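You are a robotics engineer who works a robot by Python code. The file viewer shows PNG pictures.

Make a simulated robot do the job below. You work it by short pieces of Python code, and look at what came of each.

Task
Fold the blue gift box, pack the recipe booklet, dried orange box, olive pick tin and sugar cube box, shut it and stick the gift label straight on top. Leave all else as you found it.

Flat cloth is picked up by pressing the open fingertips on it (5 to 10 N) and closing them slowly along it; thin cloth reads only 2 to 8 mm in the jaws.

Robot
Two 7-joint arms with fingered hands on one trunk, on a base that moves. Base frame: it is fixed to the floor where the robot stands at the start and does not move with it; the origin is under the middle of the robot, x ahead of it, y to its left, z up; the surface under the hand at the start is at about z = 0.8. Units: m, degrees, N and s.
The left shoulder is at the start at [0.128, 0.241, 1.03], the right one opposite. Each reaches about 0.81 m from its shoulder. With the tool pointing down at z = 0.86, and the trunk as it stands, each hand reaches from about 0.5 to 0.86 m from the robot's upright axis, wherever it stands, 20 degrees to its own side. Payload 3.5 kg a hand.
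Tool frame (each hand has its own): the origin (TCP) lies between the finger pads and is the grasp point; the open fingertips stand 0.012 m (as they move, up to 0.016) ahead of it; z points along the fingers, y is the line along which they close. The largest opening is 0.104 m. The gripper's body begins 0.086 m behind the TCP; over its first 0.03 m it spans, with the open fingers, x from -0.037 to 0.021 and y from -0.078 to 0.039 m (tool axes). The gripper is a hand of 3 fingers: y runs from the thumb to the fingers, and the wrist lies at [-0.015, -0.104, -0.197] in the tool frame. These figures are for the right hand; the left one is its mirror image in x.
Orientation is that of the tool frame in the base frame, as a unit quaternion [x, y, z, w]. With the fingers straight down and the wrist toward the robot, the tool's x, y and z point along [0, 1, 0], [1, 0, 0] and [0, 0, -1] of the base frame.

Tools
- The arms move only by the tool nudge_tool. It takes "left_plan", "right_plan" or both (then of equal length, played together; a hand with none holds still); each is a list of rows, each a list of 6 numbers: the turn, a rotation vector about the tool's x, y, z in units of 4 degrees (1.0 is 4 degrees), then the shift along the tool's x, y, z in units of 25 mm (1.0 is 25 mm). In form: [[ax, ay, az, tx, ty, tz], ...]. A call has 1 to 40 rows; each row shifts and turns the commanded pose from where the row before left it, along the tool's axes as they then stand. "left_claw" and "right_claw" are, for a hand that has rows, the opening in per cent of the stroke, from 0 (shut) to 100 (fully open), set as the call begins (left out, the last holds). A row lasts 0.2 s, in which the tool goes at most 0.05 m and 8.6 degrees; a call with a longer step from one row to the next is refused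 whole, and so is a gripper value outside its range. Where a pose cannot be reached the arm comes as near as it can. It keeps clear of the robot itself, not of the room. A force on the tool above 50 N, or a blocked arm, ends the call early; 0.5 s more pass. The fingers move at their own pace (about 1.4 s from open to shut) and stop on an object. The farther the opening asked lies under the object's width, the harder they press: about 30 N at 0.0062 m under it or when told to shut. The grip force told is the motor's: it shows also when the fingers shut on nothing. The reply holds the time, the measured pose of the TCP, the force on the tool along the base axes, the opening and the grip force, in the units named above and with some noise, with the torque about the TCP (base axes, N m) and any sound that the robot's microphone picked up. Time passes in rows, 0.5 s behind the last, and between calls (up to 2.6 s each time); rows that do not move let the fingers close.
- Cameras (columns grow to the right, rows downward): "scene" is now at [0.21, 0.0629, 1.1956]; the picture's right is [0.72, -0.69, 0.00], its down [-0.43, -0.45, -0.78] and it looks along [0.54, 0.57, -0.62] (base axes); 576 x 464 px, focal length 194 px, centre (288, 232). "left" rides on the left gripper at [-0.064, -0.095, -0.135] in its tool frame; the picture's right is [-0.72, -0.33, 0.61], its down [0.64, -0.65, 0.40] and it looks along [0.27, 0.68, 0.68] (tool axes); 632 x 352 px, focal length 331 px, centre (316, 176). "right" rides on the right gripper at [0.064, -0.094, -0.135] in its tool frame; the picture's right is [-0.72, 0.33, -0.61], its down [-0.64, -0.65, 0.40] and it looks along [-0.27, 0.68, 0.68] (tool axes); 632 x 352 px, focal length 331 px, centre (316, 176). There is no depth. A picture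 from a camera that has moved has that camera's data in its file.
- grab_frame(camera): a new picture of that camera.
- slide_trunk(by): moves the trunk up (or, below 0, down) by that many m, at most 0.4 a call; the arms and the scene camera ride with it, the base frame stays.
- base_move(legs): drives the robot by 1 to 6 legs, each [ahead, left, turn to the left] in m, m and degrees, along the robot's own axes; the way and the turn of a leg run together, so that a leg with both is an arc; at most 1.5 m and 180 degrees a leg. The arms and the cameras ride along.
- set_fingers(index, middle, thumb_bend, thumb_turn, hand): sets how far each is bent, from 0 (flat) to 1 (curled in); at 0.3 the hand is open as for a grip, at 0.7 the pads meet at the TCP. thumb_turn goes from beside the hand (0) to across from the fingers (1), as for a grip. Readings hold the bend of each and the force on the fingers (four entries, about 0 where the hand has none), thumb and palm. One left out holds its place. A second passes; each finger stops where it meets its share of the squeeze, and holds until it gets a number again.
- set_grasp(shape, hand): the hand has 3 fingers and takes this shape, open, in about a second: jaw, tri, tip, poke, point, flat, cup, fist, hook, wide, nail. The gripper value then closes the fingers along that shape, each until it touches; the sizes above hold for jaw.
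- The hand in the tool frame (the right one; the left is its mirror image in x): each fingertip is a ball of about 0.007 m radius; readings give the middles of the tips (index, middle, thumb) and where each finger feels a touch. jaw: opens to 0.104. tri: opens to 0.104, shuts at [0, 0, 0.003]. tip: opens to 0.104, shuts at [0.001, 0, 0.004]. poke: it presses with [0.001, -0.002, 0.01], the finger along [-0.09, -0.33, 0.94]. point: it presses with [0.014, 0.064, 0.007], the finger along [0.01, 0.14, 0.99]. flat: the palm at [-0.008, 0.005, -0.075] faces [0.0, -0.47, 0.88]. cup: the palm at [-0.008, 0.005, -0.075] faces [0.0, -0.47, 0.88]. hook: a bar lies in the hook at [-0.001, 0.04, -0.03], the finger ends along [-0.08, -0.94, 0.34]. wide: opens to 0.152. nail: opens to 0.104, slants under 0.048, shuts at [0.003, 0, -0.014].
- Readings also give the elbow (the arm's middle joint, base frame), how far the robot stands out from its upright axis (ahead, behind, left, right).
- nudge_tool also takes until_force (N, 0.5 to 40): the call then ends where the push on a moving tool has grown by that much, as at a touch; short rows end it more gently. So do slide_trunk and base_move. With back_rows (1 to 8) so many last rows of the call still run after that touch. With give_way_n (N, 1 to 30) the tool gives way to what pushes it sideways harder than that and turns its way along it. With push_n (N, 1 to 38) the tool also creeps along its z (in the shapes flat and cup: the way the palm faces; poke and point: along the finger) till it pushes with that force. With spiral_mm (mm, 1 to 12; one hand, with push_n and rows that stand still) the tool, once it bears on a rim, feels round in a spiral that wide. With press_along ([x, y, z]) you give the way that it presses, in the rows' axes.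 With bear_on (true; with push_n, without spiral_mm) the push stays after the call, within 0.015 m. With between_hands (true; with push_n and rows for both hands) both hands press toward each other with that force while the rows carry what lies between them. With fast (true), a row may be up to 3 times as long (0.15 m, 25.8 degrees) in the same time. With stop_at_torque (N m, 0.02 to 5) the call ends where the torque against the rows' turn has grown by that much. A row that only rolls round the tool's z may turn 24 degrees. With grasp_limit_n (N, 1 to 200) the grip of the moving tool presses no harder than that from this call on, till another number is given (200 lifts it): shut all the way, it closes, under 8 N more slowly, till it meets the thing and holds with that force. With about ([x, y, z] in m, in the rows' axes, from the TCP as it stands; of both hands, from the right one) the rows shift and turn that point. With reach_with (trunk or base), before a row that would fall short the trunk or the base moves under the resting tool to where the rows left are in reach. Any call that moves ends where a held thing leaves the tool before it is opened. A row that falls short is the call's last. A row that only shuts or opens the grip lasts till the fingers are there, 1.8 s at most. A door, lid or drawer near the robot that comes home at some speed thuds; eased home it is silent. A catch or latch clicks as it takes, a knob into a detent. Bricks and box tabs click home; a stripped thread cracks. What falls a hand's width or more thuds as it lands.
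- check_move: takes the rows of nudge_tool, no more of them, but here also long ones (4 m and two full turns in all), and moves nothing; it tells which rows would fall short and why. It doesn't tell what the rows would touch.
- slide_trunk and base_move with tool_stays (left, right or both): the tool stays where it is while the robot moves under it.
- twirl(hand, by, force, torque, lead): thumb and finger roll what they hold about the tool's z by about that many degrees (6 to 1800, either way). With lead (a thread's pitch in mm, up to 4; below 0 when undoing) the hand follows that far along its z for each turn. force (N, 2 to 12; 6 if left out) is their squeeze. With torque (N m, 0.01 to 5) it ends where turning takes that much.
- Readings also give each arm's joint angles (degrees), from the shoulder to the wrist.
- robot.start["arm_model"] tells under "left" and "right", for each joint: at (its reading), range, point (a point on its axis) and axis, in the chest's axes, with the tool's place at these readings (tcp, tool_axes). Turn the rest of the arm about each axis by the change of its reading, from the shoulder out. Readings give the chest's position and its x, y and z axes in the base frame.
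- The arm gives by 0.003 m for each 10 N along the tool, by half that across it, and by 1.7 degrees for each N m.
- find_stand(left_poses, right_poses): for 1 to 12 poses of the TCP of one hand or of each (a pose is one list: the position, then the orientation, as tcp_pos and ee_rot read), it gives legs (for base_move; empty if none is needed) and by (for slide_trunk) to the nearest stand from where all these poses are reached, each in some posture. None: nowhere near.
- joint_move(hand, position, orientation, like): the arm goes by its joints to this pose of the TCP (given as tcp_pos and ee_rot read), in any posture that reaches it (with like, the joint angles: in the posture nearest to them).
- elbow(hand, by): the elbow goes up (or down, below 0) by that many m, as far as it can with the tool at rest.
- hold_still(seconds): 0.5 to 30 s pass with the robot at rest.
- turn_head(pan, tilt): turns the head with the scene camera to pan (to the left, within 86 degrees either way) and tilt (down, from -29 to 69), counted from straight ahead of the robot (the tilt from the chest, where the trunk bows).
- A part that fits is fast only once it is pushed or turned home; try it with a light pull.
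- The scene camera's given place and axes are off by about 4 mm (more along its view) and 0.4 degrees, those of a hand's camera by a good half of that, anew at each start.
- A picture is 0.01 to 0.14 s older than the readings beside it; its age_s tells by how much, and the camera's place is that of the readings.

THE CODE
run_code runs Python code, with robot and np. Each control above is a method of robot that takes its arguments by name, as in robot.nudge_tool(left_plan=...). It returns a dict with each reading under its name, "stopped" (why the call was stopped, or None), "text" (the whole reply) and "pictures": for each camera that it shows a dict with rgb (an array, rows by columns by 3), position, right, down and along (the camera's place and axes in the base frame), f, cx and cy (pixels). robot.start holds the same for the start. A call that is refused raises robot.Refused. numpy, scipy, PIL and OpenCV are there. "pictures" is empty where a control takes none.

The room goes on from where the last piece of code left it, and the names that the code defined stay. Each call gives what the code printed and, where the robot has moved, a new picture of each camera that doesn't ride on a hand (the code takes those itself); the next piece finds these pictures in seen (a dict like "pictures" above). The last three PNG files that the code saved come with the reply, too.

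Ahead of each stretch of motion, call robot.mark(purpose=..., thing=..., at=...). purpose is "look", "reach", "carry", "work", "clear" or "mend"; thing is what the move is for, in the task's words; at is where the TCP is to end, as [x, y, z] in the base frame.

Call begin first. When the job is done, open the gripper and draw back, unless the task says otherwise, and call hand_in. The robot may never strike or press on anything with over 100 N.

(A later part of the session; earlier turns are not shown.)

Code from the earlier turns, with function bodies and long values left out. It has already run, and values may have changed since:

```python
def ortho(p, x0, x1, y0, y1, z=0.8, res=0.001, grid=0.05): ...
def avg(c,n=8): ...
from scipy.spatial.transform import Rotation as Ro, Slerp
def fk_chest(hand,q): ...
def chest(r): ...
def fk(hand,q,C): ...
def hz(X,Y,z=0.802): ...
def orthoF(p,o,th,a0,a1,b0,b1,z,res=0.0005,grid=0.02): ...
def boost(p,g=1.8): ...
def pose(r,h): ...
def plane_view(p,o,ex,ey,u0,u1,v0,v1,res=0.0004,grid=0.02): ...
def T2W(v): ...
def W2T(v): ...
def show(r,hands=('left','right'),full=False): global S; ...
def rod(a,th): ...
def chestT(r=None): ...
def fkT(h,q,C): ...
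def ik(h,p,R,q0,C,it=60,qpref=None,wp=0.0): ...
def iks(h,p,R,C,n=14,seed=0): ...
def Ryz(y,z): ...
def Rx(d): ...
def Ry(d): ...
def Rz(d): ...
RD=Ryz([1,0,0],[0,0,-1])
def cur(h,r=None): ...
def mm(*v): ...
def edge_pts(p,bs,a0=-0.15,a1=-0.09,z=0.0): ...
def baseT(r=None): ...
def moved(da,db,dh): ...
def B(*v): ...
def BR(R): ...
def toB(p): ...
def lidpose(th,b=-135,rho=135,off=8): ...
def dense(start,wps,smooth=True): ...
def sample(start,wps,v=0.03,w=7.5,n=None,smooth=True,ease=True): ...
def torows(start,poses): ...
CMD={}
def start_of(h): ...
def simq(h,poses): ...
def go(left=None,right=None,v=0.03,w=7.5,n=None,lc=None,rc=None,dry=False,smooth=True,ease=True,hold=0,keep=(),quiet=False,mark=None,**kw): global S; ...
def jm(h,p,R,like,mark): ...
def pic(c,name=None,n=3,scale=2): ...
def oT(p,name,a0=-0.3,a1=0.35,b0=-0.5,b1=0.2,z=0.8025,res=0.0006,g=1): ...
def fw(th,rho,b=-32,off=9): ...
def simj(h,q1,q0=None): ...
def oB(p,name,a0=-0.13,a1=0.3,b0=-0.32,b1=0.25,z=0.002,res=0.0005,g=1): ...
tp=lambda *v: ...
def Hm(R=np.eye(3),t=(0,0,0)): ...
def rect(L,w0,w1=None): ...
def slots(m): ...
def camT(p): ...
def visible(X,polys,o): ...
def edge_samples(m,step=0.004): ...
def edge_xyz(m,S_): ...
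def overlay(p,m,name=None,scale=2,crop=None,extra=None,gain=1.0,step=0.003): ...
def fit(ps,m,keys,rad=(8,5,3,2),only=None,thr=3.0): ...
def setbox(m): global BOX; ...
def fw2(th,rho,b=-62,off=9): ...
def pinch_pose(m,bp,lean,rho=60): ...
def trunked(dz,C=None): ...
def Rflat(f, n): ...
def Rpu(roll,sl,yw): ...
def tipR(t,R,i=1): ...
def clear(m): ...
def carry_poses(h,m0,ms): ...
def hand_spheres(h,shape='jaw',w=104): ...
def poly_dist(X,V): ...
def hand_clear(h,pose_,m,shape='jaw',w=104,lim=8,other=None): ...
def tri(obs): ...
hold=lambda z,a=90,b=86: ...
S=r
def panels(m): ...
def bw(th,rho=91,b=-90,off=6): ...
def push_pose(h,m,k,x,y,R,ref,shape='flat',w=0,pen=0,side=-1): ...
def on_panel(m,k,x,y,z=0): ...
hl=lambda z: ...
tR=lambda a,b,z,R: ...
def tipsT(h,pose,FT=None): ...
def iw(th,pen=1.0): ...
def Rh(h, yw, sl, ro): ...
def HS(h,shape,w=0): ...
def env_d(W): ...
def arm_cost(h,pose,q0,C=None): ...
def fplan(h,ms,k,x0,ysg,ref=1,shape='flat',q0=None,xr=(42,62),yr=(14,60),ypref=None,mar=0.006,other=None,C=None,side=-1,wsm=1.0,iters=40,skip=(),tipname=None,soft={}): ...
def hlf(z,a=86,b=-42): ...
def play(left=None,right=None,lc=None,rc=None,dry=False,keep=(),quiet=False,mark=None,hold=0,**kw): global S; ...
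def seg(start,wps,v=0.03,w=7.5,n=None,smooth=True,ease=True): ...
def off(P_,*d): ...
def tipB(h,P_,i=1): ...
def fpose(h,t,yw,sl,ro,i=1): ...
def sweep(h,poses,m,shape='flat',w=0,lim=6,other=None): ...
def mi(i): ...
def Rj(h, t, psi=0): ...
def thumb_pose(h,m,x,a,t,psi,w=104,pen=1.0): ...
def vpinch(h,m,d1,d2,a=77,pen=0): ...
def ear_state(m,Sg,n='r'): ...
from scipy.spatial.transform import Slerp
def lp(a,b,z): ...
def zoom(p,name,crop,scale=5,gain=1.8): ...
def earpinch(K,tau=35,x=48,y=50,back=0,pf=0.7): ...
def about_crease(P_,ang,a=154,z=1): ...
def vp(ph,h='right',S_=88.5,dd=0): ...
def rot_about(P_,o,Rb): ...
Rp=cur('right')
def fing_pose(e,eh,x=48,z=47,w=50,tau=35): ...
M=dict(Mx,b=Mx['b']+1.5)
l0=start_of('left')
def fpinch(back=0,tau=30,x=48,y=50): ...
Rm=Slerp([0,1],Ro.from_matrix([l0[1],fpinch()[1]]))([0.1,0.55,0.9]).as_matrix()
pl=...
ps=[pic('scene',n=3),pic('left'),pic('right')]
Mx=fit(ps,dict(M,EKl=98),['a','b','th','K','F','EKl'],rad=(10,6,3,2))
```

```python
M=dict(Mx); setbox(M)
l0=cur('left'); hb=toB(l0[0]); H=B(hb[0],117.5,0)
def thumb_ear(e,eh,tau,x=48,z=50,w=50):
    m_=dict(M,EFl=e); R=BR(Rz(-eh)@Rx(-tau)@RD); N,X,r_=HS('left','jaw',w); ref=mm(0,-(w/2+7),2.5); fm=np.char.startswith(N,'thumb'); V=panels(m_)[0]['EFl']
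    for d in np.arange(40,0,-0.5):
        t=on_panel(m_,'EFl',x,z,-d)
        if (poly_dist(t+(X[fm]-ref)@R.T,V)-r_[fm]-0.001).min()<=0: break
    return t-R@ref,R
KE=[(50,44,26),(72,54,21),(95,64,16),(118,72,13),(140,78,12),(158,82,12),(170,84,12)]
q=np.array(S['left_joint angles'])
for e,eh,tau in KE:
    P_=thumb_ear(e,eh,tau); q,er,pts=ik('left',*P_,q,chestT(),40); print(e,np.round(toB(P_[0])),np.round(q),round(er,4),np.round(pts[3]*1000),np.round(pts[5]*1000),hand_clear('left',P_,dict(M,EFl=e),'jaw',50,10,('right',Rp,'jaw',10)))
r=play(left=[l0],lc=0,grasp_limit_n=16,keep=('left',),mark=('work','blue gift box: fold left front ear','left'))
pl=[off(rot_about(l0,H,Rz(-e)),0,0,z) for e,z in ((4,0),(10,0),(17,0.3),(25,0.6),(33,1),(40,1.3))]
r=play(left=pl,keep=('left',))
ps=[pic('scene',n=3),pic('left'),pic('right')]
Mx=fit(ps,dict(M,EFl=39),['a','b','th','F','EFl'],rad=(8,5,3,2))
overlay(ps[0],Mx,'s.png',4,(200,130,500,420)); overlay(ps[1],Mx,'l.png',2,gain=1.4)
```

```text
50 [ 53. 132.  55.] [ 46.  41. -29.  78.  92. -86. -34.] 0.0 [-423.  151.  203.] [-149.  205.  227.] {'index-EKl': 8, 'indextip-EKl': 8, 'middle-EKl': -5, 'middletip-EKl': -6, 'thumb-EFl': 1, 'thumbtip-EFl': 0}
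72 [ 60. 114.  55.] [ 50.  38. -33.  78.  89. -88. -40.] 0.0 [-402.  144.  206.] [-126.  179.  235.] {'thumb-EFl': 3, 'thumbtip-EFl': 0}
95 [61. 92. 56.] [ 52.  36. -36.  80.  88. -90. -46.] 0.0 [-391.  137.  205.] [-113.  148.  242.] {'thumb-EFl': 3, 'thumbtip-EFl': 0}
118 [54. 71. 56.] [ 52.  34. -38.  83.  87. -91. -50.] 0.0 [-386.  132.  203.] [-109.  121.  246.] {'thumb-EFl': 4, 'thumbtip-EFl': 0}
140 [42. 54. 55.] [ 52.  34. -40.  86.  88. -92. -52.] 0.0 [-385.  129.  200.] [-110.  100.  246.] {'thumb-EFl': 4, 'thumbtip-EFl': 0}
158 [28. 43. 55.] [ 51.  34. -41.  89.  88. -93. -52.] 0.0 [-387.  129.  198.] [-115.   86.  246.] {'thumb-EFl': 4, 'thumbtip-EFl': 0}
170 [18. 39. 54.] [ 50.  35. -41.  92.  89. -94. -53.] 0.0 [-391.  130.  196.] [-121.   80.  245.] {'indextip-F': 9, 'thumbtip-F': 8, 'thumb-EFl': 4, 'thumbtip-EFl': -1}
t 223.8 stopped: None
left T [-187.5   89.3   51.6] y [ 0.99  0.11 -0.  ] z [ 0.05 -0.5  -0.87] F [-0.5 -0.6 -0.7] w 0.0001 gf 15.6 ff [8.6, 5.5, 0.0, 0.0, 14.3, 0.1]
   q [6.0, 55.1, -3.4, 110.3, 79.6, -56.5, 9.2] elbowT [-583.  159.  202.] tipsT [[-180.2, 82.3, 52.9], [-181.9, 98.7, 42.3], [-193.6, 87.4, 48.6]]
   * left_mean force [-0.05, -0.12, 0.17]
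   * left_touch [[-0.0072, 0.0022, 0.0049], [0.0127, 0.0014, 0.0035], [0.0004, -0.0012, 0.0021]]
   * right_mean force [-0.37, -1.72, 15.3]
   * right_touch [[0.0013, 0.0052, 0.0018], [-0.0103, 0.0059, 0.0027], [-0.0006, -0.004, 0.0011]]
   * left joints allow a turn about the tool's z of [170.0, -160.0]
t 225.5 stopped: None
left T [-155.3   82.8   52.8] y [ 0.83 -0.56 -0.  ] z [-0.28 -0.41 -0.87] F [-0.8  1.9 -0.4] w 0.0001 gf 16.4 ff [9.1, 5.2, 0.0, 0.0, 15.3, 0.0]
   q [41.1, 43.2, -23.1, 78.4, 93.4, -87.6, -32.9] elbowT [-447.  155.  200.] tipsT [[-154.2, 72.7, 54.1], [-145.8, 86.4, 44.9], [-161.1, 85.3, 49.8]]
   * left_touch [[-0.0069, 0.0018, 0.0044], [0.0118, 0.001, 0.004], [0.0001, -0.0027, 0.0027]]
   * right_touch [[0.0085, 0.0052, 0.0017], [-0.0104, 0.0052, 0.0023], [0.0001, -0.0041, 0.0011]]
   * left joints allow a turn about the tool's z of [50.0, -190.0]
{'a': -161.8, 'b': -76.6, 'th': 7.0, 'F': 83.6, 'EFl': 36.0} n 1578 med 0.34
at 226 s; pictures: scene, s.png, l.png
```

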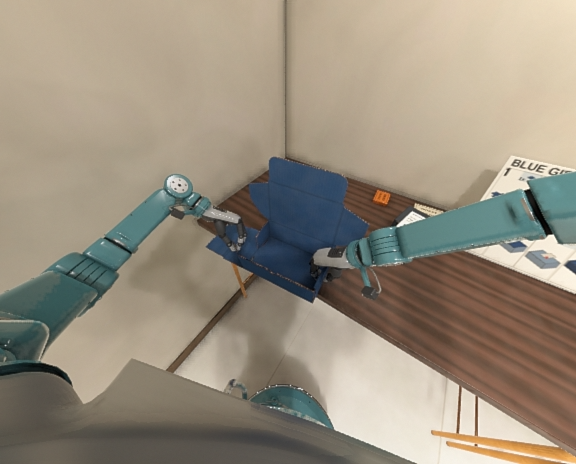

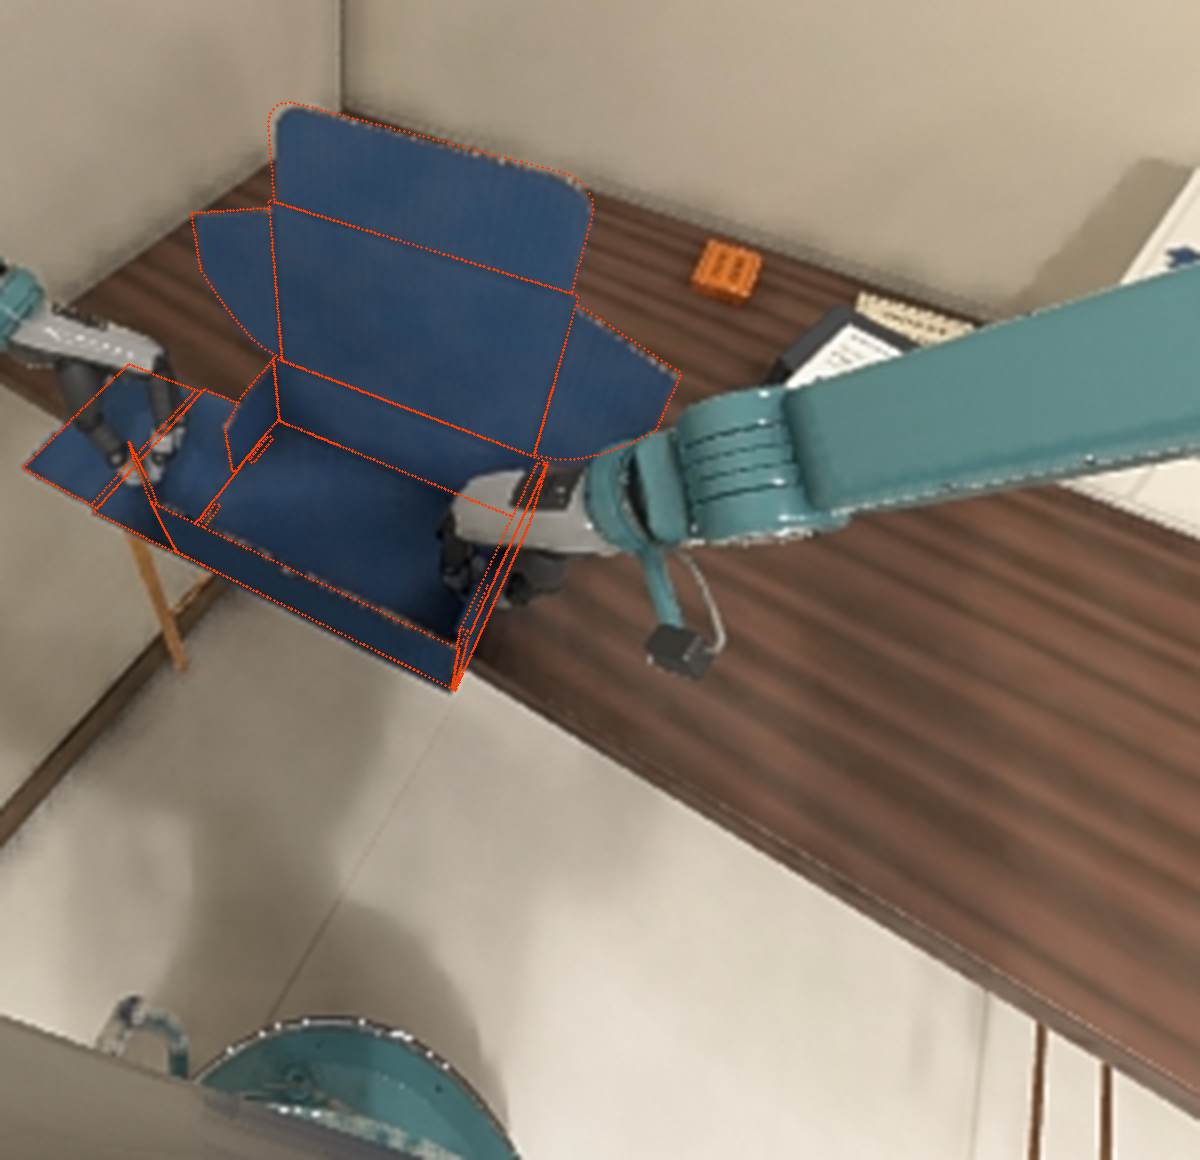

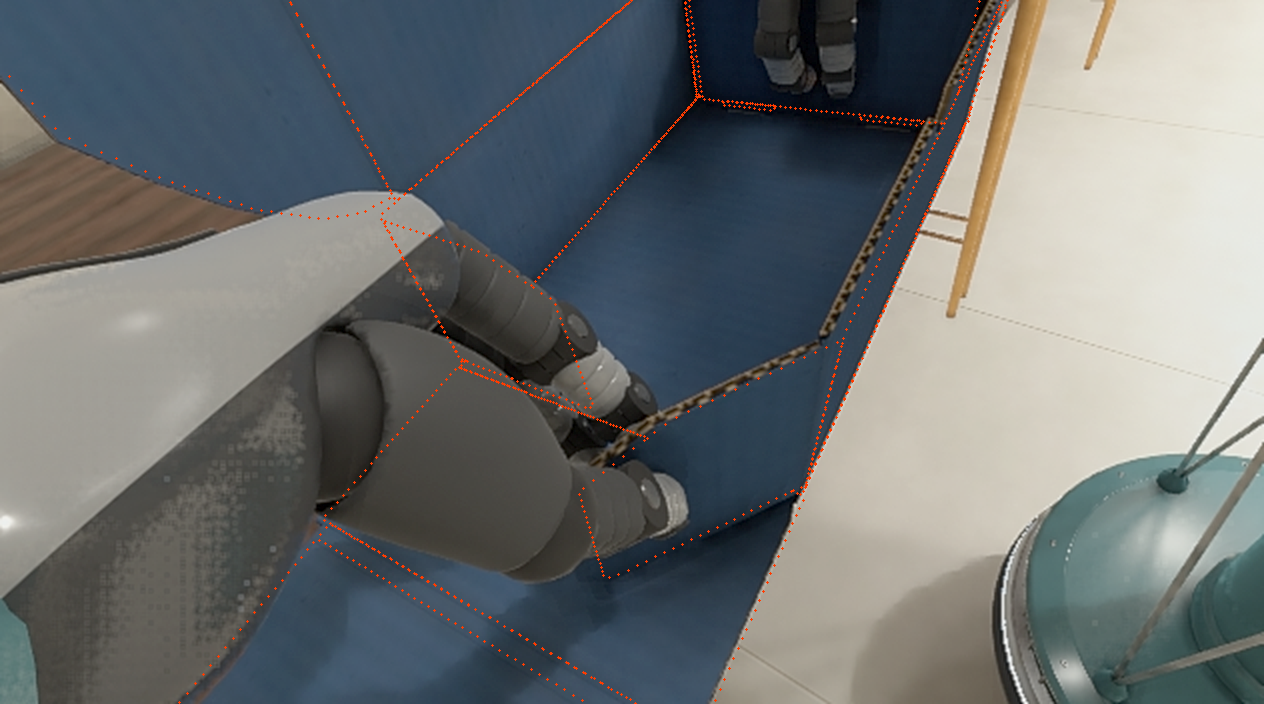

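```python
M.update(a=-164.5,b=-75.5,th=6.6,F=86); setbox(M)
KE=[(48,48,25),(60,58,22),(75,66,18),(95,72,15),(118,77,13),(140,81,12),(158,83,12),(170,84,12)]
wp=[thumb_ear(e,eh,tau,x=46,w=27) for e,eh,tau in KE]
for P_,(e,eh,tau) in zip(wp,KE): print(e,np.round(toB(P_[0])),hand_clear('left',P_,dict(M,EFl=e),'jaw',27,8))
pl=seg(start_of('left'),wp,v=0.012,w=5)
r=play(left=pl,lc=26,until_force=5,hold=1,keep=('left',),mark=('work','blue gift box: fold left front ear','left'))
show(r,('right',))
ps=[pic('scene',n=3),pic('left'),pic('right')]
Mx=fit(ps,dict(M,EFl=165),['a','b','th','F','EFl','EKl'],rad=(8,5,3,2))
overlay(ps[0],Mx,'s.png',4,(200,130,500,420)); overlay(ps[1],Mx,'l.png',2,gain=1.4); overlay(ps[2],Mx,'r.png',2,gain=1.4)
```

```text
48 [ 39. 139.  55.] {'middle-EKl': 0, 'middletip-EKl': 3, 'thumb-EFl': 5, 'thumbtip-EFl': 0}
60 [ 44. 130.  56.] {'middle-EKl': 5, 'middletip-EKl': 5, 'thumb-EFl': 5, 'thumbtip-EFl': 0}
75 [ 48. 118.  56.] {'thumb-EFl': 5, 'thumbtip-EFl': 0}
95 [ 50. 102.  57.] {'thumb-EFl': 7, 'thumbtip-EFl': 0}
118 [46. 83. 56.] {'thumb-EFl': 7, 'thumbtip-EFl': 0}
140 [36. 67. 56.] {'middletip-EFl': 7, 'thumb-EFl': 7, 'thumbtip-EFl': 0}
158 [25. 57. 55.] {'indextip-EFl': 6, 'thumb-EFl': 6, 'thumbtip-EFl': 0}
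170 [15. 52. 54.] {'indextip-F': 7, 'thumbtip-F': 8, 'indextip-EFl': 6, 'thumb-EFl': 5, 'thumbtip-EFl': 0}
t 232.0 stopped: None
left T [-154.8  -21.8   56.3] y [ 0.22 -0.97  0.  ] z [-0.2  -0.05 -0.98] F [ 1.2  0.3 -0.5] w 0.0277 gf 0.0 ff [0.1, 0.0, 0.0, 0.0, 0.8, 0.0]
   q [47.6, 33.8, -35.9, 91.6, 86.6, -96.6, -53.9] elbowT [-395.  128.  188.] tipsT [[-157.1, -44.0, 53.2], [-140.4, -40.3, 49.6], [-159.4, -1.6, 53.3]]
   * left_touch [None, None, [-0.0072, -0.0221, 0.0046]]
   * right_touch [[0.0068, 0.0046, 0.0025], [-0.0105, 0.0063, 0.002], [0.001, -0.0044, 0.0016]]
   * left joints allow a turn about the tool's z of [130.0, -200.0]
t 232.0 stopped: None
right T [ -80.3 -182.6   29.7] y [-0.08  1.    0.01] z [ 0.    0.01 -1.  ] F [ 2.9 -0.2 12.4] w 0.0116 gf 29.6 ff [18.4, 9.5, 0.0, 0.0, 27.6, 0.0]
   q [114.9, 11.1, -142.9, 101.3, 60.4, -2.0, 42.6] elbowT [ -65. -472.  436.] tipsT [[-87.7, -174.8, 27.6], [-70.0, -171.6, 28.3], [-81.1, -191.2, 28.7]]
   * left_touch [None, None, [-0.0072, -0.0221, 0.0046]]
   * right_touch [[0.0068, 0.0046, 0.0025], [-0.0105, 0.0063, 0.002], [0.001, -0.0044, 0.0016]]
   * left joints allow a turn about the tool's z of [130.0, -200.0]
{'a': -161.7, 'b': -76.5, 'th': 6.8, 'F': 85.2, 'EFl': 167.9, 'EKl': 77.7} n 1469 med 0.3
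at 232 s; pictures: scene, s.png, l.png, r.png
```

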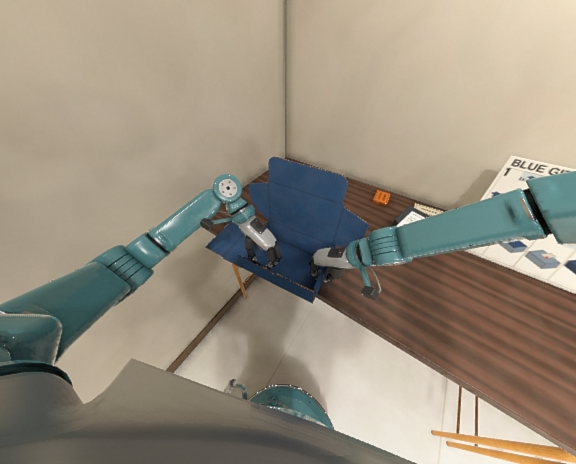

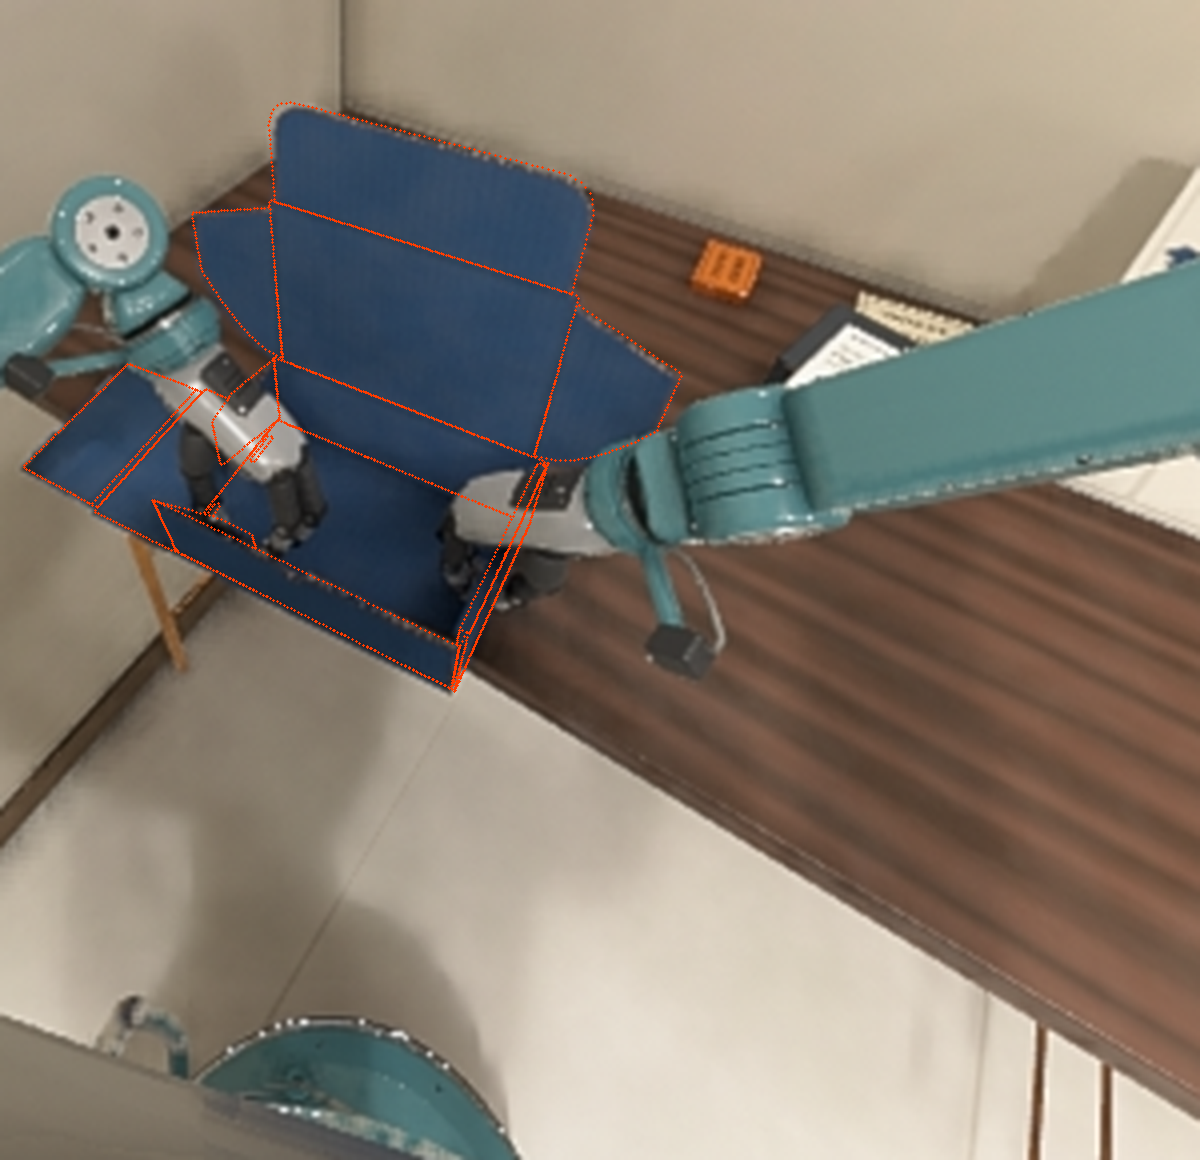

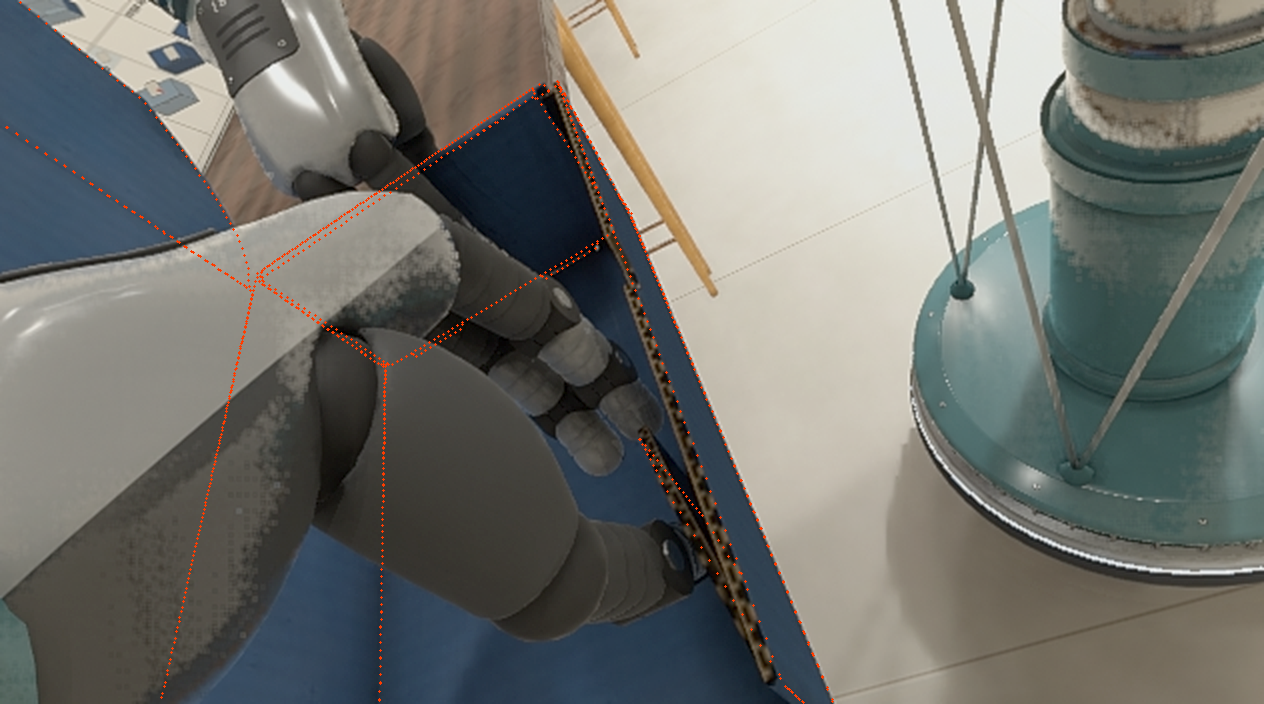

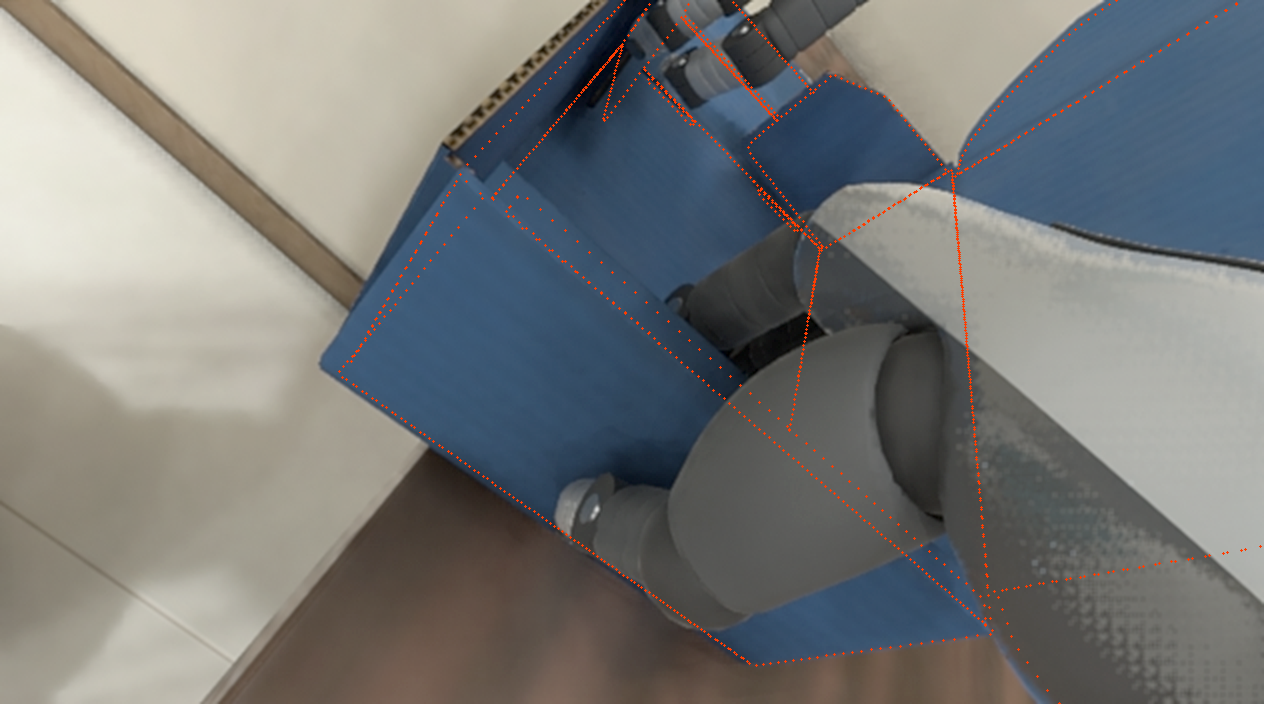

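```python
M=dict(Mx,a=-164,b=-76,th=6.6,EFl=88,EKl=84,F=86); setbox(M)
def chain_pose(m,part,x,a,t,psi,w=104,pen=1.0,h='left'):
    y=(a-77)*(1 if h=='right' else -1); n=h[0]
    R=Rz(m['th'])@Rj(h,t,psi); N,X,r=HS(h,'jaw',w); PLs=panels(m)
    if part=='thumb': ref=mm(0,-(w/2+7),2.5); fm=np.char.startswith(N,'thumb')
    else: ref=mm(2.5 if h=='left' else -2.5,w/2+7,3.5); fm=np.char.startswith(N,'index')|np.char.startswith(N,'middle')
    Wr=(X[fm]-ref)@R.T
    for d in np.arange(45,-5,-0.25):
        c=(PLs[1]['I'+n]@np.array([x,y,-d,1.]))[:3]/1000
        if (poly_dist(c+Wr,PLs[0]['I'+n])-r[fm]-0.001).min()<=0: break
    return (PLs[1]['I'+n]@np.array([x,y,-(d-pen),1.]))[:3]/1000-R@ref,R
def left_knots(m):
    out=[]
    for Sg,x,a,t,psi in [(0,68,28,3,38),(15,66,28,5,38),(35,62,30,10,36),(60,58,32,15,34),(86,56,34,20,30)]:
        m_=dict(m,Sl=Sg); out.append(('T',m_,chain_pose(m_,'thumb',x,a,t,psi),104))
    for Sg,ph,x,a,t,psi in [(50,0,60,30,12,34),(70,0,60,36,12,28),(89,0,60,44,13,22),(90,20,60,56,18,14),(90,40,60,68,25,6)]:
        m_=dict(m,Sl=Sg,Il=ph); out.append(('F',m_,chain_pose(m_,'fing',x,a,t,psi),104))
    for ph,d1,d2 in [(60,44,58),(90,42,50),(118,44,49),(150,48,52),(180,55,54)]:
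        m_=dict(m,Sl=89,Il=ph); P_,w,t=vpinch('left',m_,d1,d2); out.append(('V',m_,P_,w))
    return out
for b0,th in [(-250,7),(-300,10)]:
    m=dict(M,b=b0,th=th,a=-162); setbox(m); print('=====',b0,th)
    q=np.array(S['left_joint angles']); K_=left_knots(m); RH=(B(88,-12,14),BR(Rj('right',68)))
    prev=cur('left')
    for tag,m_,P_,w in K_:
        for Pp in seg(prev,[P_],v=0.04,w=10,ease=False): q,e,pts=ik('left',*Pp,q,chestT(),20)
        prev=P_; N,X,r_=HS('left','jaw',104)
        print(tag,m_.get('Sl'),m_.get('Il'),round(w),np.round(q),round(e,3),'el',np.round(pts[3]*1000),'wr',np.round(pts[5]*1000),'env',round((env_d(P_[0]+X@P_[1].T)-r_).min()*1000),hand_clear('left',P_,m_,'jaw',min(104,max(w,0)),6,('right',RH,'jaw',0)))
setbox(M)
```

```text
===== -250 7
T 0 None 104 [  16.   14.   12.   55.  137.  -99. -113.] 0.0 el [-481.   18.   91.] wr [-300.  178.  -50.] env 40 {'thumb-Il': -1, 'thumbtip-Il': -1}
T 15 None 104 [  11.   13.   15.   73.  135.  -91. -103.] 0.0 el [-506.    5.   85.] wr [-300.  175.    1.] env 47 {'thumb-Il': -1, 'thumbtip-Il': -1}
T 35 None 104 [  7.  15.  13.  91. 132. -79. -93.] 0.0 el [-524.    4.   84.] wr [-291.  158.   69.] env 82 {'thumb-Il': -1, 'thumbtip-Il': -1}
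T 60 None 104 [  6.  17.   6. 107. 125. -66. -83.] 0.0 el [-532.    8.   86.] wr [-277.  115.  131.] env 120 {'thumb-Il': 3, 'thumbtip-Il': -1}
T 86 None 104 [  9.  18.  -4. 115. 116. -57. -74.] 0.0 el [-519.   16.   88.] wr [-255.   61.  170.] env 138 {'thumbtip-Il': -1}
F 50 0 104 [   8.   15.    8.   73.  132.  -88. -107.] 0.0 el [-519.    8.   85.] wr [-301.  155.  -10.] env 51 {'index-Il': 5, 'indextip-Il': -1}
F 70 0 104 [   9.   14.    4.   80.  130.  -85. -101.] 0.0 el [-511.    3.   84.] wr [-270.  128.   18.] env 43 {'indextip-Il': -1}
F 89 0 104 [ 12.  13.  -2.  83. 128. -83. -98.] 0.0 el [-494.   -2.   83.] wr [-236.   95.   35.] env 38 {'indextip-Il': -1, 'middletip-Il': 5}
F 90 20 104 [ 20.  14.  -8.  79. 125. -85. -94.] 0.0 el [-460.   14.   93.] wr [-194.   92.   55.] env 31 {'indextip-Il': -1, 'middletip-Il': 3}
F 90 40 104 [ 29.  15. -15.  72. 121. -88. -92.] 0.0 el [-420.   30.  109.] wr [-149.   89.   76.] env 24 {'indextip-Il': -1, 'middletip-Il': 0}
V 89 60 89 [ 37.  15. -21.  67. 116. -90. -90.] 0.0 el [-385.   39.  129.] wr [-110.   84.  103.] env 23 {'thumbtip-EKl': -1, 'thumbtip-EFl': 3, 'thumbtip-Sl': 0, 'indextip-Il': -1, 'middletip-Il': -1}
V 89 90 69 [ 38.  19. -26.  77. 106. -84. -81.] 0.0 el [-388.   55.  136.] wr [-108.   67.  147.] env 20 {'thumbtip-EKl': -1, 'thumbtip-EFl': 3, 'thumbtip-Sl': 0, 'indextip-Il': -1, 'middletip-Il': -1}
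V 89 118 54 [ 41.  21. -32.  84.  96. -82. -73.] 0.0 el [-382.   67.  146.] wr [-105.   44.  182.] env 18 {'thumb-EKl': 6, 'thumbtip-EKl': -1, 'thumbtip-EFl': 3, 'thumbtip-Sl': 0, 'indextip-Il': 0, 'middletip-Il': 0}
V 89 150 34 [ 46.  22. -40.  89.  83. -82. -61.] 0.0 el [-366.   75.  162.] wr [-101.    5.  215.] env 19 {'thumb-EKl': 5, 'thumbtip-EKl': -2, 'thumbtip-EFl': 3, 'thumbtip-Sl': 0, 'indextip-Il': 0, 'middletip-Il': 0}
V 89 180 9 [ 49.  22. -44.  90.  78. -84. -58.] 0.0 el [-360.   78.  169.] wr [-99.  -8. 221.] env 16 {'thumb-EKl': 5, 'thumbtip-EKl': -2, 'indextip-EFl': 6, 'thumbtip-EFl': 2, 'thumbtip-Sl': 0, 'indextip-Il': 0, 'middletip-Il': 0}
===== -300 10
T 0 None 104 [   5.    8.   13.   70.  135.  -92. -114.] 0.0 el [-522.  -29.   77.] wr [-322.  121.  -50.] env 55 {'thumb-Il': -1, 'thumbtip-Il': -1}
T 15 None 104 [   1.    8.   14.   86.  134.  -84. -106.] 0.0 el [-543.  -37.   77.] wr [-322.  118.    1.] env 61 {'thumb-Il': -1, 'thumbtip-Il': -1}
T 35 None 104 [ -2.  11.  10. 102. 129. -71. -95.] 0.0 el [-559.  -31.   79.] wr [-312.  101.   69.] env 89 {'thumb-Il': -1, 'thumbtip-Il': -1}
T 60 None 104 [ -1.  14.   2. 116. 120. -58. -85.] 0.0 el [-560.  -20.   82.] wr [-296.   58.  131.] env 124 {'thumb-Il': 3, 'thumbtip-Il': -1}
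T 86 None 104 [  4.  16. -11. 122. 108. -48. -73.] 0.0 el [-537.   -7.   82.] wr [-271.    5.  170.] env 139 {'thumbtip-Il': -1}
F 50 0 104 [  -1.   12.    6.   85.  131.  -80. -109.] 0.0 el [-556.  -27.   80.] wr [-322.   98.  -10.] env 64 {'index-Il': 5, 'indextip-Il': -1}
F 70 0 104 [   1.   11.    0.   91.  129.  -77. -104.] 0.0 el [-545.  -27.   79.] wr [-290.   72.   18.] env 53 {'indextip-Il': -1}
F 89 0 104 [   5.   10.   -6.   92.  126.  -74. -101.] 0.0 el [-522.  -28.   77.] wr [-254.   41.   35.] env 45 {'indextip-Il': -1, 'middletip-Il': 5}
F 90 20 104 [ 13.  13. -12.  88. 123. -75. -95.] 0.0 el [-487.   -7.   83.] wr [-212.   39.   55.] env 36 {'indextip-Il': -1, 'middletip-Il': 3}
F 90 40 104 [ 23.  14. -19.  82. 119. -78. -91.] 0.0 el [-445.   12.   95.] wr [-167.   39.   76.] env 25 {'indextip-Il': -1, 'middletip-Il': 0}
V 89 60 89 [ 31.  14. -24.  78. 115. -80. -87.] 0.0 el [-407.   25.  112.] wr [-128.   36.  103.] env 23 {'thumbtip-EKl': -1, 'thumbtip-EFl': 3, 'thumbtip-Sl': 0, 'indextip-Il': -1, 'middletip-Il': -1}
V 89 90 69 [ 34.  18. -31.  86. 103. -75. -76.] 0.0 el [-403.   46.  124.] wr [-125.   20.  147.] env 20 {'thumbtip-EKl': -1, 'thumbtip-EFl': 3, 'thumbtip-Sl': 0, 'indextip-Il': -1, 'middletip-Il': -1}
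V 89 118 54 [ 39.  20. -37.  92.  92. -73. -65.] 0.0 el [-390.   59.  137.] wr [-121.   -4.  182.] env 18 {'thumb-EKl': 6, 'thumbtip-EKl': -1, 'thumbtip-EFl': 3, 'thumbtip-Sl': 0, 'indextip-Il': 0, 'middletip-Il': 0}
V 89 150 34 [ 46.  21. -46.  95.  79. -76. -52.] 0.0 el [-365.   66.  156.] wr [-114.  -42.  215.] env 19 {'thumb-EKl': 5, 'thumbtip-EKl': -2, 'thumbtip-EFl': 3, 'thumbtip-Sl': 0, 'indextip-Il': 0, 'middletip-Il': 0}
V 89 180 9 [ 48.  21. -49.  96.  74. -79. -48.] 0.0 el [-357.   68.  164.] wr [-112.  -55.  221.] env 16 {'thumb-EKl': 5, 'thumbtip-EKl': -2, 'indextip-EFl': 6, 'thumbtip-EFl': 2, 'thumbtip-Sl': 0, 'indextip-Il': 0, 'middletip-Il': 0}
at 232 s; pictures: none, as the robot has not moved
```

```python
Mn=dict(M,a=-163,b=-250,th=7.0)
r0=start_of('right'); l0=start_of('left'); rc_=cur('right')
print(toB(r0[0]),toB(rc_[0]))
o0=mm(M['a'],M['b'],0); o1=mm(Mn['a'],Mn['b'],0); Z=Rz(Mn['th']-M['th'])
rb=(rc_[0]+mm(0,0,2.0),r0[1]); rend=(o1+Z@(rb[0]-o0),Z@rb[1])
rend=rot_about(rend,rend[0],Rx(8))
pr=[r0,r0,off(rb,0,0,-1.5),rb]+seg(rb,[rend],v=0.022)
setbox(Mn); T0=chain_pose(Mn,'thumb',68,28,3,38); hov=(T0[0]+mm(-6,26,95),BR(Rj('left',32,30))); setbox(M)
pl=seg(l0,[off(l0,8,3,18),off(l0,12,8,48)],n=3,ease=False); pl+=seg(pl[-1],[hov],n=len(pr)-3)
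def mi(i):
    f=np.clip((toB(pr[i][0])[1]-toB(rb[0])[1])/(toB(rend[0])[1]-toB(rb[0])[1]),0,1); return dict(M,a=M['a']+f*(Mn['a']-M['a']),b=M['b']+f*(Mn['b']-M['b']))
sweep('left',pl[2:],lambda i:mi(i+2),'jaw',104,lim=10)
play(left=pl,right=pr,dry=True)
```

```text
[  70.441 -117.158   24.3  ] [  70.941 -115.521   28.4  ]
left model: err 0.0000 q [ 12.  30.  14.  92. 122. -83. -78.] elbow [-526.   82.  120.] wrist [-296.  237.  155.]
right model: err 0.0205 q [ 115.   52. -147.  118.  -28.    7.   98.] elbow [ -91. -683.  407.] wrist [ -51. -487.  211.]
CHECK 13 rows: every row is in reach
left fingertips at the last pose, as now bent (base frame): [[0.133, 0.538, 0.955], [0.146, 0.549, 0.955], [0.123, 0.559, 0.92]]
right fingertips at the last pose, as now bent (base frame): [[0.238, 0.161, 0.83], [0.257, 0.165, 0.83], [0.247, 0.145, 0.829]]
at 232 s; pictures: scene
```

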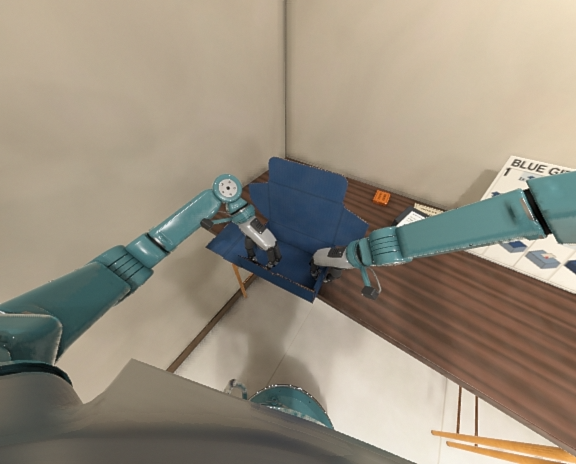

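```python
for a,b in zip(pl,pr):
    print(np.round(a[0]*1000),np.round(a[1][:,2],2),np.round(a[1][:,1],2),'|',np.round(b[0]*1000))
ps=[pic('scene',n=3),pic('left'),pic('right')]
overlay(ps[0],M,'s.png',2)
```

```text
[-148.  -18.   71.] [-0.2  -0.05 -0.98] [ 0.22 -0.98 -0.  ] | [ -81. -184.   26.]
[-145.  -15.   87.] [-0.2  -0.05 -0.98] [ 0.22 -0.98 -0.  ] | [ -81. -184.   26.]
[-144.  -12.  104.] [-0.2  -0.05 -0.98] [ 0.22 -0.98 -0.  ] | [ -80. -183.   30.]
[-146.   -9.  106.] [-0.16 -0.1  -0.98] [ 0.25 -0.97  0.06] | [ -80. -183.   32.]
[-149.   -2.  110.] [-0.09 -0.2  -0.98] [ 0.29 -0.94  0.17] | [ -80. -195.   32.]
[-153.    5.  114.] [-0.01 -0.29 -0.96] [ 0.33 -0.9   0.27] | [ -80. -216.   32.]
[-156.   12.  118.] [ 0.07 -0.38 -0.92] [ 0.35 -0.86  0.38] | [ -80. -238.   32.]
[-159.   19.  122.] [ 0.15 -0.46 -0.88] [ 0.37 -0.79  0.48] | [ -79. -260.   32.]
[-163.   26.  126.] [ 0.24 -0.53 -0.82] [ 0.38 -0.72  0.58] | [ -79. -281.   32.]
[-166.   33.  130.] [ 0.32 -0.59 -0.74] [ 0.37 -0.65  0.67] | [ -79. -303.   32.]
[-169.   40.  134.] [ 0.4  -0.63 -0.66] [ 0.36 -0.56  0.75] | [ -79. -325.   32.]
[-173.   47.  138.] [ 0.48 -0.67 -0.57] [ 0.33 -0.47  0.82] | [ -79. -346.   32.]
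[-174.   50.  139.] [ 0.51 -0.68 -0.53] [ 0.32 -0.42  0.85] | [ -79. -356.   32.]
at 232 s; pictures: s.png
```

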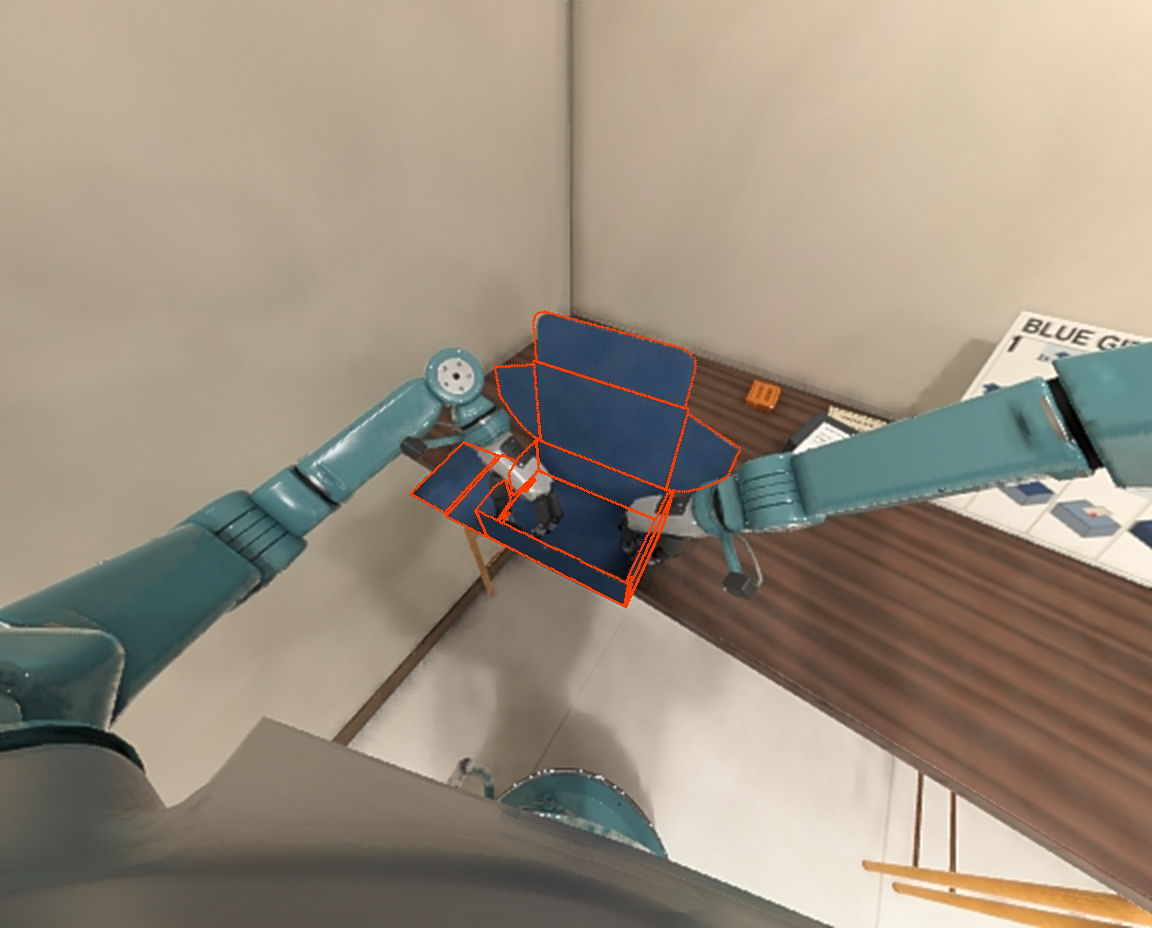

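```python
play(left=pl,right=pr,dry=True)
sweep('left',pl[2:],lambda i: dict(M,b=M['b']+(pr[i+2][0][1]-pr[0][0][1])*1000,EFl=90),'jaw',104,8)
print(np.round(toB(hov[0])), hov)
for k in left_knots(dict(M,**Mn) if isinstance(Mn,dict) else M):
    print(k[0],k[1]['Sl'],k[1].get('Il'),np.round(k[2][0]*1000),np.round(k[2][1][:,2],2),np.round(k[3]))
print(Mn)
```

```text
left model: err 0.0000 q [ 12.  30.  14.  92. 122. -83. -78.] elbow [-526.   82.  120.] wrist [-296.  237.  155.]
right model: err 0.0205 q [ 115.   52. -147.  118.  -28.    7.   98.] elbow [ -91. -683.  407.] wrist [ -51. -487.  211.]
CHECK 13 rows: every row is in reach
left fingertips at the last pose, as now bent (base frame): [[0.133, 0.538, 0.955], [0.146, 0.549, 0.955], [0.123, 0.559, 0.92]]
right fingertips at the last pose, as now bent (base frame): [[0.238, 0.161, 0.83], [0.257, 0.165, 0.83], [0.247, 0.145, 0.829]]
[  4. 127. 138.] (array([-0.174,  0.05 ,  0.139]), array([[ 0.799,  0.319,  0.51 ],
       [ 0.602, -0.423, -0.677],
       [ 0.   ,  0.848, -0.53 ]]))
T 0 None [-168.   24.   44.] [ 0.71 -0.71 -0.05] 104
T 15 None [-166.   19.   88.] [ 0.7  -0.7  -0.09] 104
T 35 None [-158.   -8.  138.] [ 0.67 -0.72 -0.17] 104
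T 60 None [-147.  -60.  181.] [ 0.63 -0.73 -0.26] 104
T 86 None [-135. -125.  200.] [ 0.57 -0.75 -0.34] 104
F 50 0 [-172.  -17.   51.] [ 0.64 -0.74 -0.21] 104
F 70 0 [-160.  -57.   79.] [ 0.56 -0.8  -0.21] 104
F 89 0 [-146. -101.   92.] [ 0.47 -0.85 -0.22] 104
F 90 20 [-130. -119.   93.] [ 0.34 -0.89 -0.31] 104
F 90 40 [-114. -132.   87.] [ 0.2  -0.88 -0.42] 104
V 89 60 [ -99. -139.   83.] [ 0.1  -0.83 -0.55] 89.0
V 89 90 [ -99. -142.   70.] [ 0.08 -0.66 -0.74] 69.0
V 89 118 [ -99. -142.   57.] [ 0.06 -0.47 -0.88] 54.0
V 89 150 [ -99. -137.   42.] [ 0.02 -0.19 -0.98] 34.0
V 89 180 [-101. -125.   31.] [ 0.01 -0.06 -1.  ] 9.0
{'a': -163, 'b': -250, 'th': 7.0, 'F': 86, 'K': 89.33450009285735, 'L': 0, 'Ir': 180, 'EKr': 90, 'EFr': 90, 'Sr': 90, 'EKl': 84, 'EFl': 88}
at 232 s; pictures: scene
```

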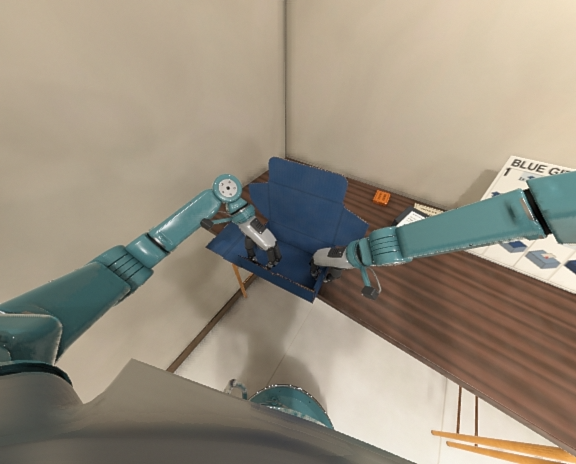

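```python
print(robot.start['arm_model']['right'].keys() if isinstance(robot.start['arm_model']['right'],dict) else robot.start['arm_model']['right'])
from scipy.spatial.transform import Rotation as Ro
def nullpath(h,q,pose_,sgn,n=60,step=4):
    C=chestT(); q=np.array(q,float); out=[]; prev=None
    for i in range(n):
        pp,RR,pts,ax=fkT(h,q,C); J=np.vstack([np.cross(ax,pp-pts).T,0.3*ax.T]); v=np.linalg.svd(J)[2][-1]
        if prev is None:
            z=fkT(h,q+v,C)[2][3][2]-pts[3][2]; v=v*np.sign(z)*sgn
        elif v@prev<0: v=-v
        prev=v; q,e,pts=ik(h,pose_[0],pose_[1],q+v*step,C,20); out.append((q.copy(),e,pts))
    return out
for q,e,pts in nullpath('right',S['right_joint angles'],cur('right'),-1,70,5)[::4]:
    print(np.round(q),round(e,4),np.round(pts[3]*1000))
```

```text
dict_keys(['at', 'range', 'point', 'axis', 'slides', 'tcp', 'tool_axes'])
[ 114.   12. -142.  102.   63.   -3.   39.] 0.0 [ -61. -474.  435.]
[ 112.   14. -139.  102.   75.   -6.   25.] 0.0 [ -58. -484.  425.]
[ 107.   19. -130.  102.   79.  -14.   15.] 0.0 [ -51. -509.  398.]
[  98.   25. -118.  102.   77.  -25.    8.] 0.0 [ -50. -534.  359.]
[  88.   28. -106.  102.   74.  -34.    3.] 0.0 [ -56. -552.  318.]
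[ 78.  30. -93. 102.  71. -44.  -1.] 0.0 [ -67. -563.  277.]
[ 68.  29. -79. 102.  67. -53.  -6.] 0.0 [ -85. -566.  238.]
[ 58.  26. -67. 102.  62. -61. -11.] 0.0 [-107. -562.  200.]
[ 49.  22. -54. 102.  57. -70. -17.] 0.0 [-135. -550.  165.]
[ 41.  15. -43. 102.  50. -79. -24.] 0.0 [-167. -529.  136.]
[ 34.   7. -32. 102.  43. -87. -32.] 0.0 [-202. -500.  114.]
[ 30.  -2. -23. 102.  34. -94. -40.] 0.0 [-236. -465.  104.]
[  26.  -12.  -14.  102.   25. -100.  -50.] 0.0 [-268. -427.  104.]
[  24.  -22.   -5.  102.   15. -103.  -60.] 0.0 [-295. -388.  116.]
[  24.  -23.   -5.  102.   14. -104.  -61.] 0.0 [-296. -385.  117.]
[  24.  -23.   -5.  102.   14. -104.  -61.] 0.0 [-296. -385.  117.]
[  24.  -23.   -5.  102.   14. -104.  -61.] 0.0 [-296. -385.  117.]
[  24.  -23.   -5.  102.   14. -104.  -61.] 0.0 [-296. -385.  117.]
at 232 s; pictures: none, as the robot has not moved
```

```python
robot.mark(purpose='carry',thing='blue gift box',at=[float(x) for x in T2W(pr[-1][0])])
r=robot.elbow(hand='right',by=-0.16); show(r)
CMD.pop('right',None)
print(np.round(toB(cur('right')[0]),1))
pr2=[pr[2],pr[2]]+pr[2:]
play(left=pl,right=pr2,dry=True)
```

```text
t 233.9 stopped: None
left T [-154.4  -21.8   55.8] y [ 0.22 -0.97  0.  ] z [-0.2  -0.05 -0.98] F [ 0.3 -0.2 -0.2] w 0.0285 gf 0.1 ff [0.0, 0.0, 0.0, 0.0, 0.6, 0.0]
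   q [48.1, 34.3, -36.7, 91.7, 87.3, -96.0, -53.7] elbowT [-397.  129.  189.] tipsT [[-156.7, -44.1, 52.7], [-140.0, -40.4, 49.1], [-159.5, -0.5, 53.0]]
right T [ -80.2 -182.7   30. ] y [-0.08  1.    0.01] z [-0.    0.01 -1.  ] F [ 3.8 -0.5 11.6] w 0.0108 gf 30.4 ff [14.2, 9.3, 0.0, 0.0, 25.0, 0.0]
   q [78.7, 30.0, -92.9, 101.6, 71.4, -43.3, -1.9] elbowT [ -67. -563.  276.] tipsT [[-86.3, -173.7, 27.4], [-70.7, -170.8, 28.1], [-79.4, -191.8, 29.2]]
   * left_touch [None, None, [-0.0072, -0.0207, 0.0046]]
   * right_touch [[0.0048, 0.006, 0.0031], [-0.01, 0.0059, 0.0019], [0.0022, -0.0041, 0.0013]]
[  71.  -115.6   28.7]
left model: err 0.0000 q [ 12.  31.  13.  92. 123. -82. -79.] elbow [-529.   86.  122.] wrist [-296.  237.  155.]
right model: err 0.0000 q [ 73.  66. -93. 118.  94. -31. -36.] elbow [-137. -735.  307.] wrist [ -51. -487.  211.]
CHECK 13 rows: every row is in reach
left fingertips at the last pose, as now bent (base frame): [[0.133, 0.538, 0.955], [0.146, 0.549, 0.955], [0.122, 0.559, 0.919]]
right fingertips at the last pose, as now bent (base frame): [[0.238, 0.16, 0.826], [0.256, 0.164, 0.826], [0.247, 0.144, 0.825]]
at 234 s; pictures: scene
```

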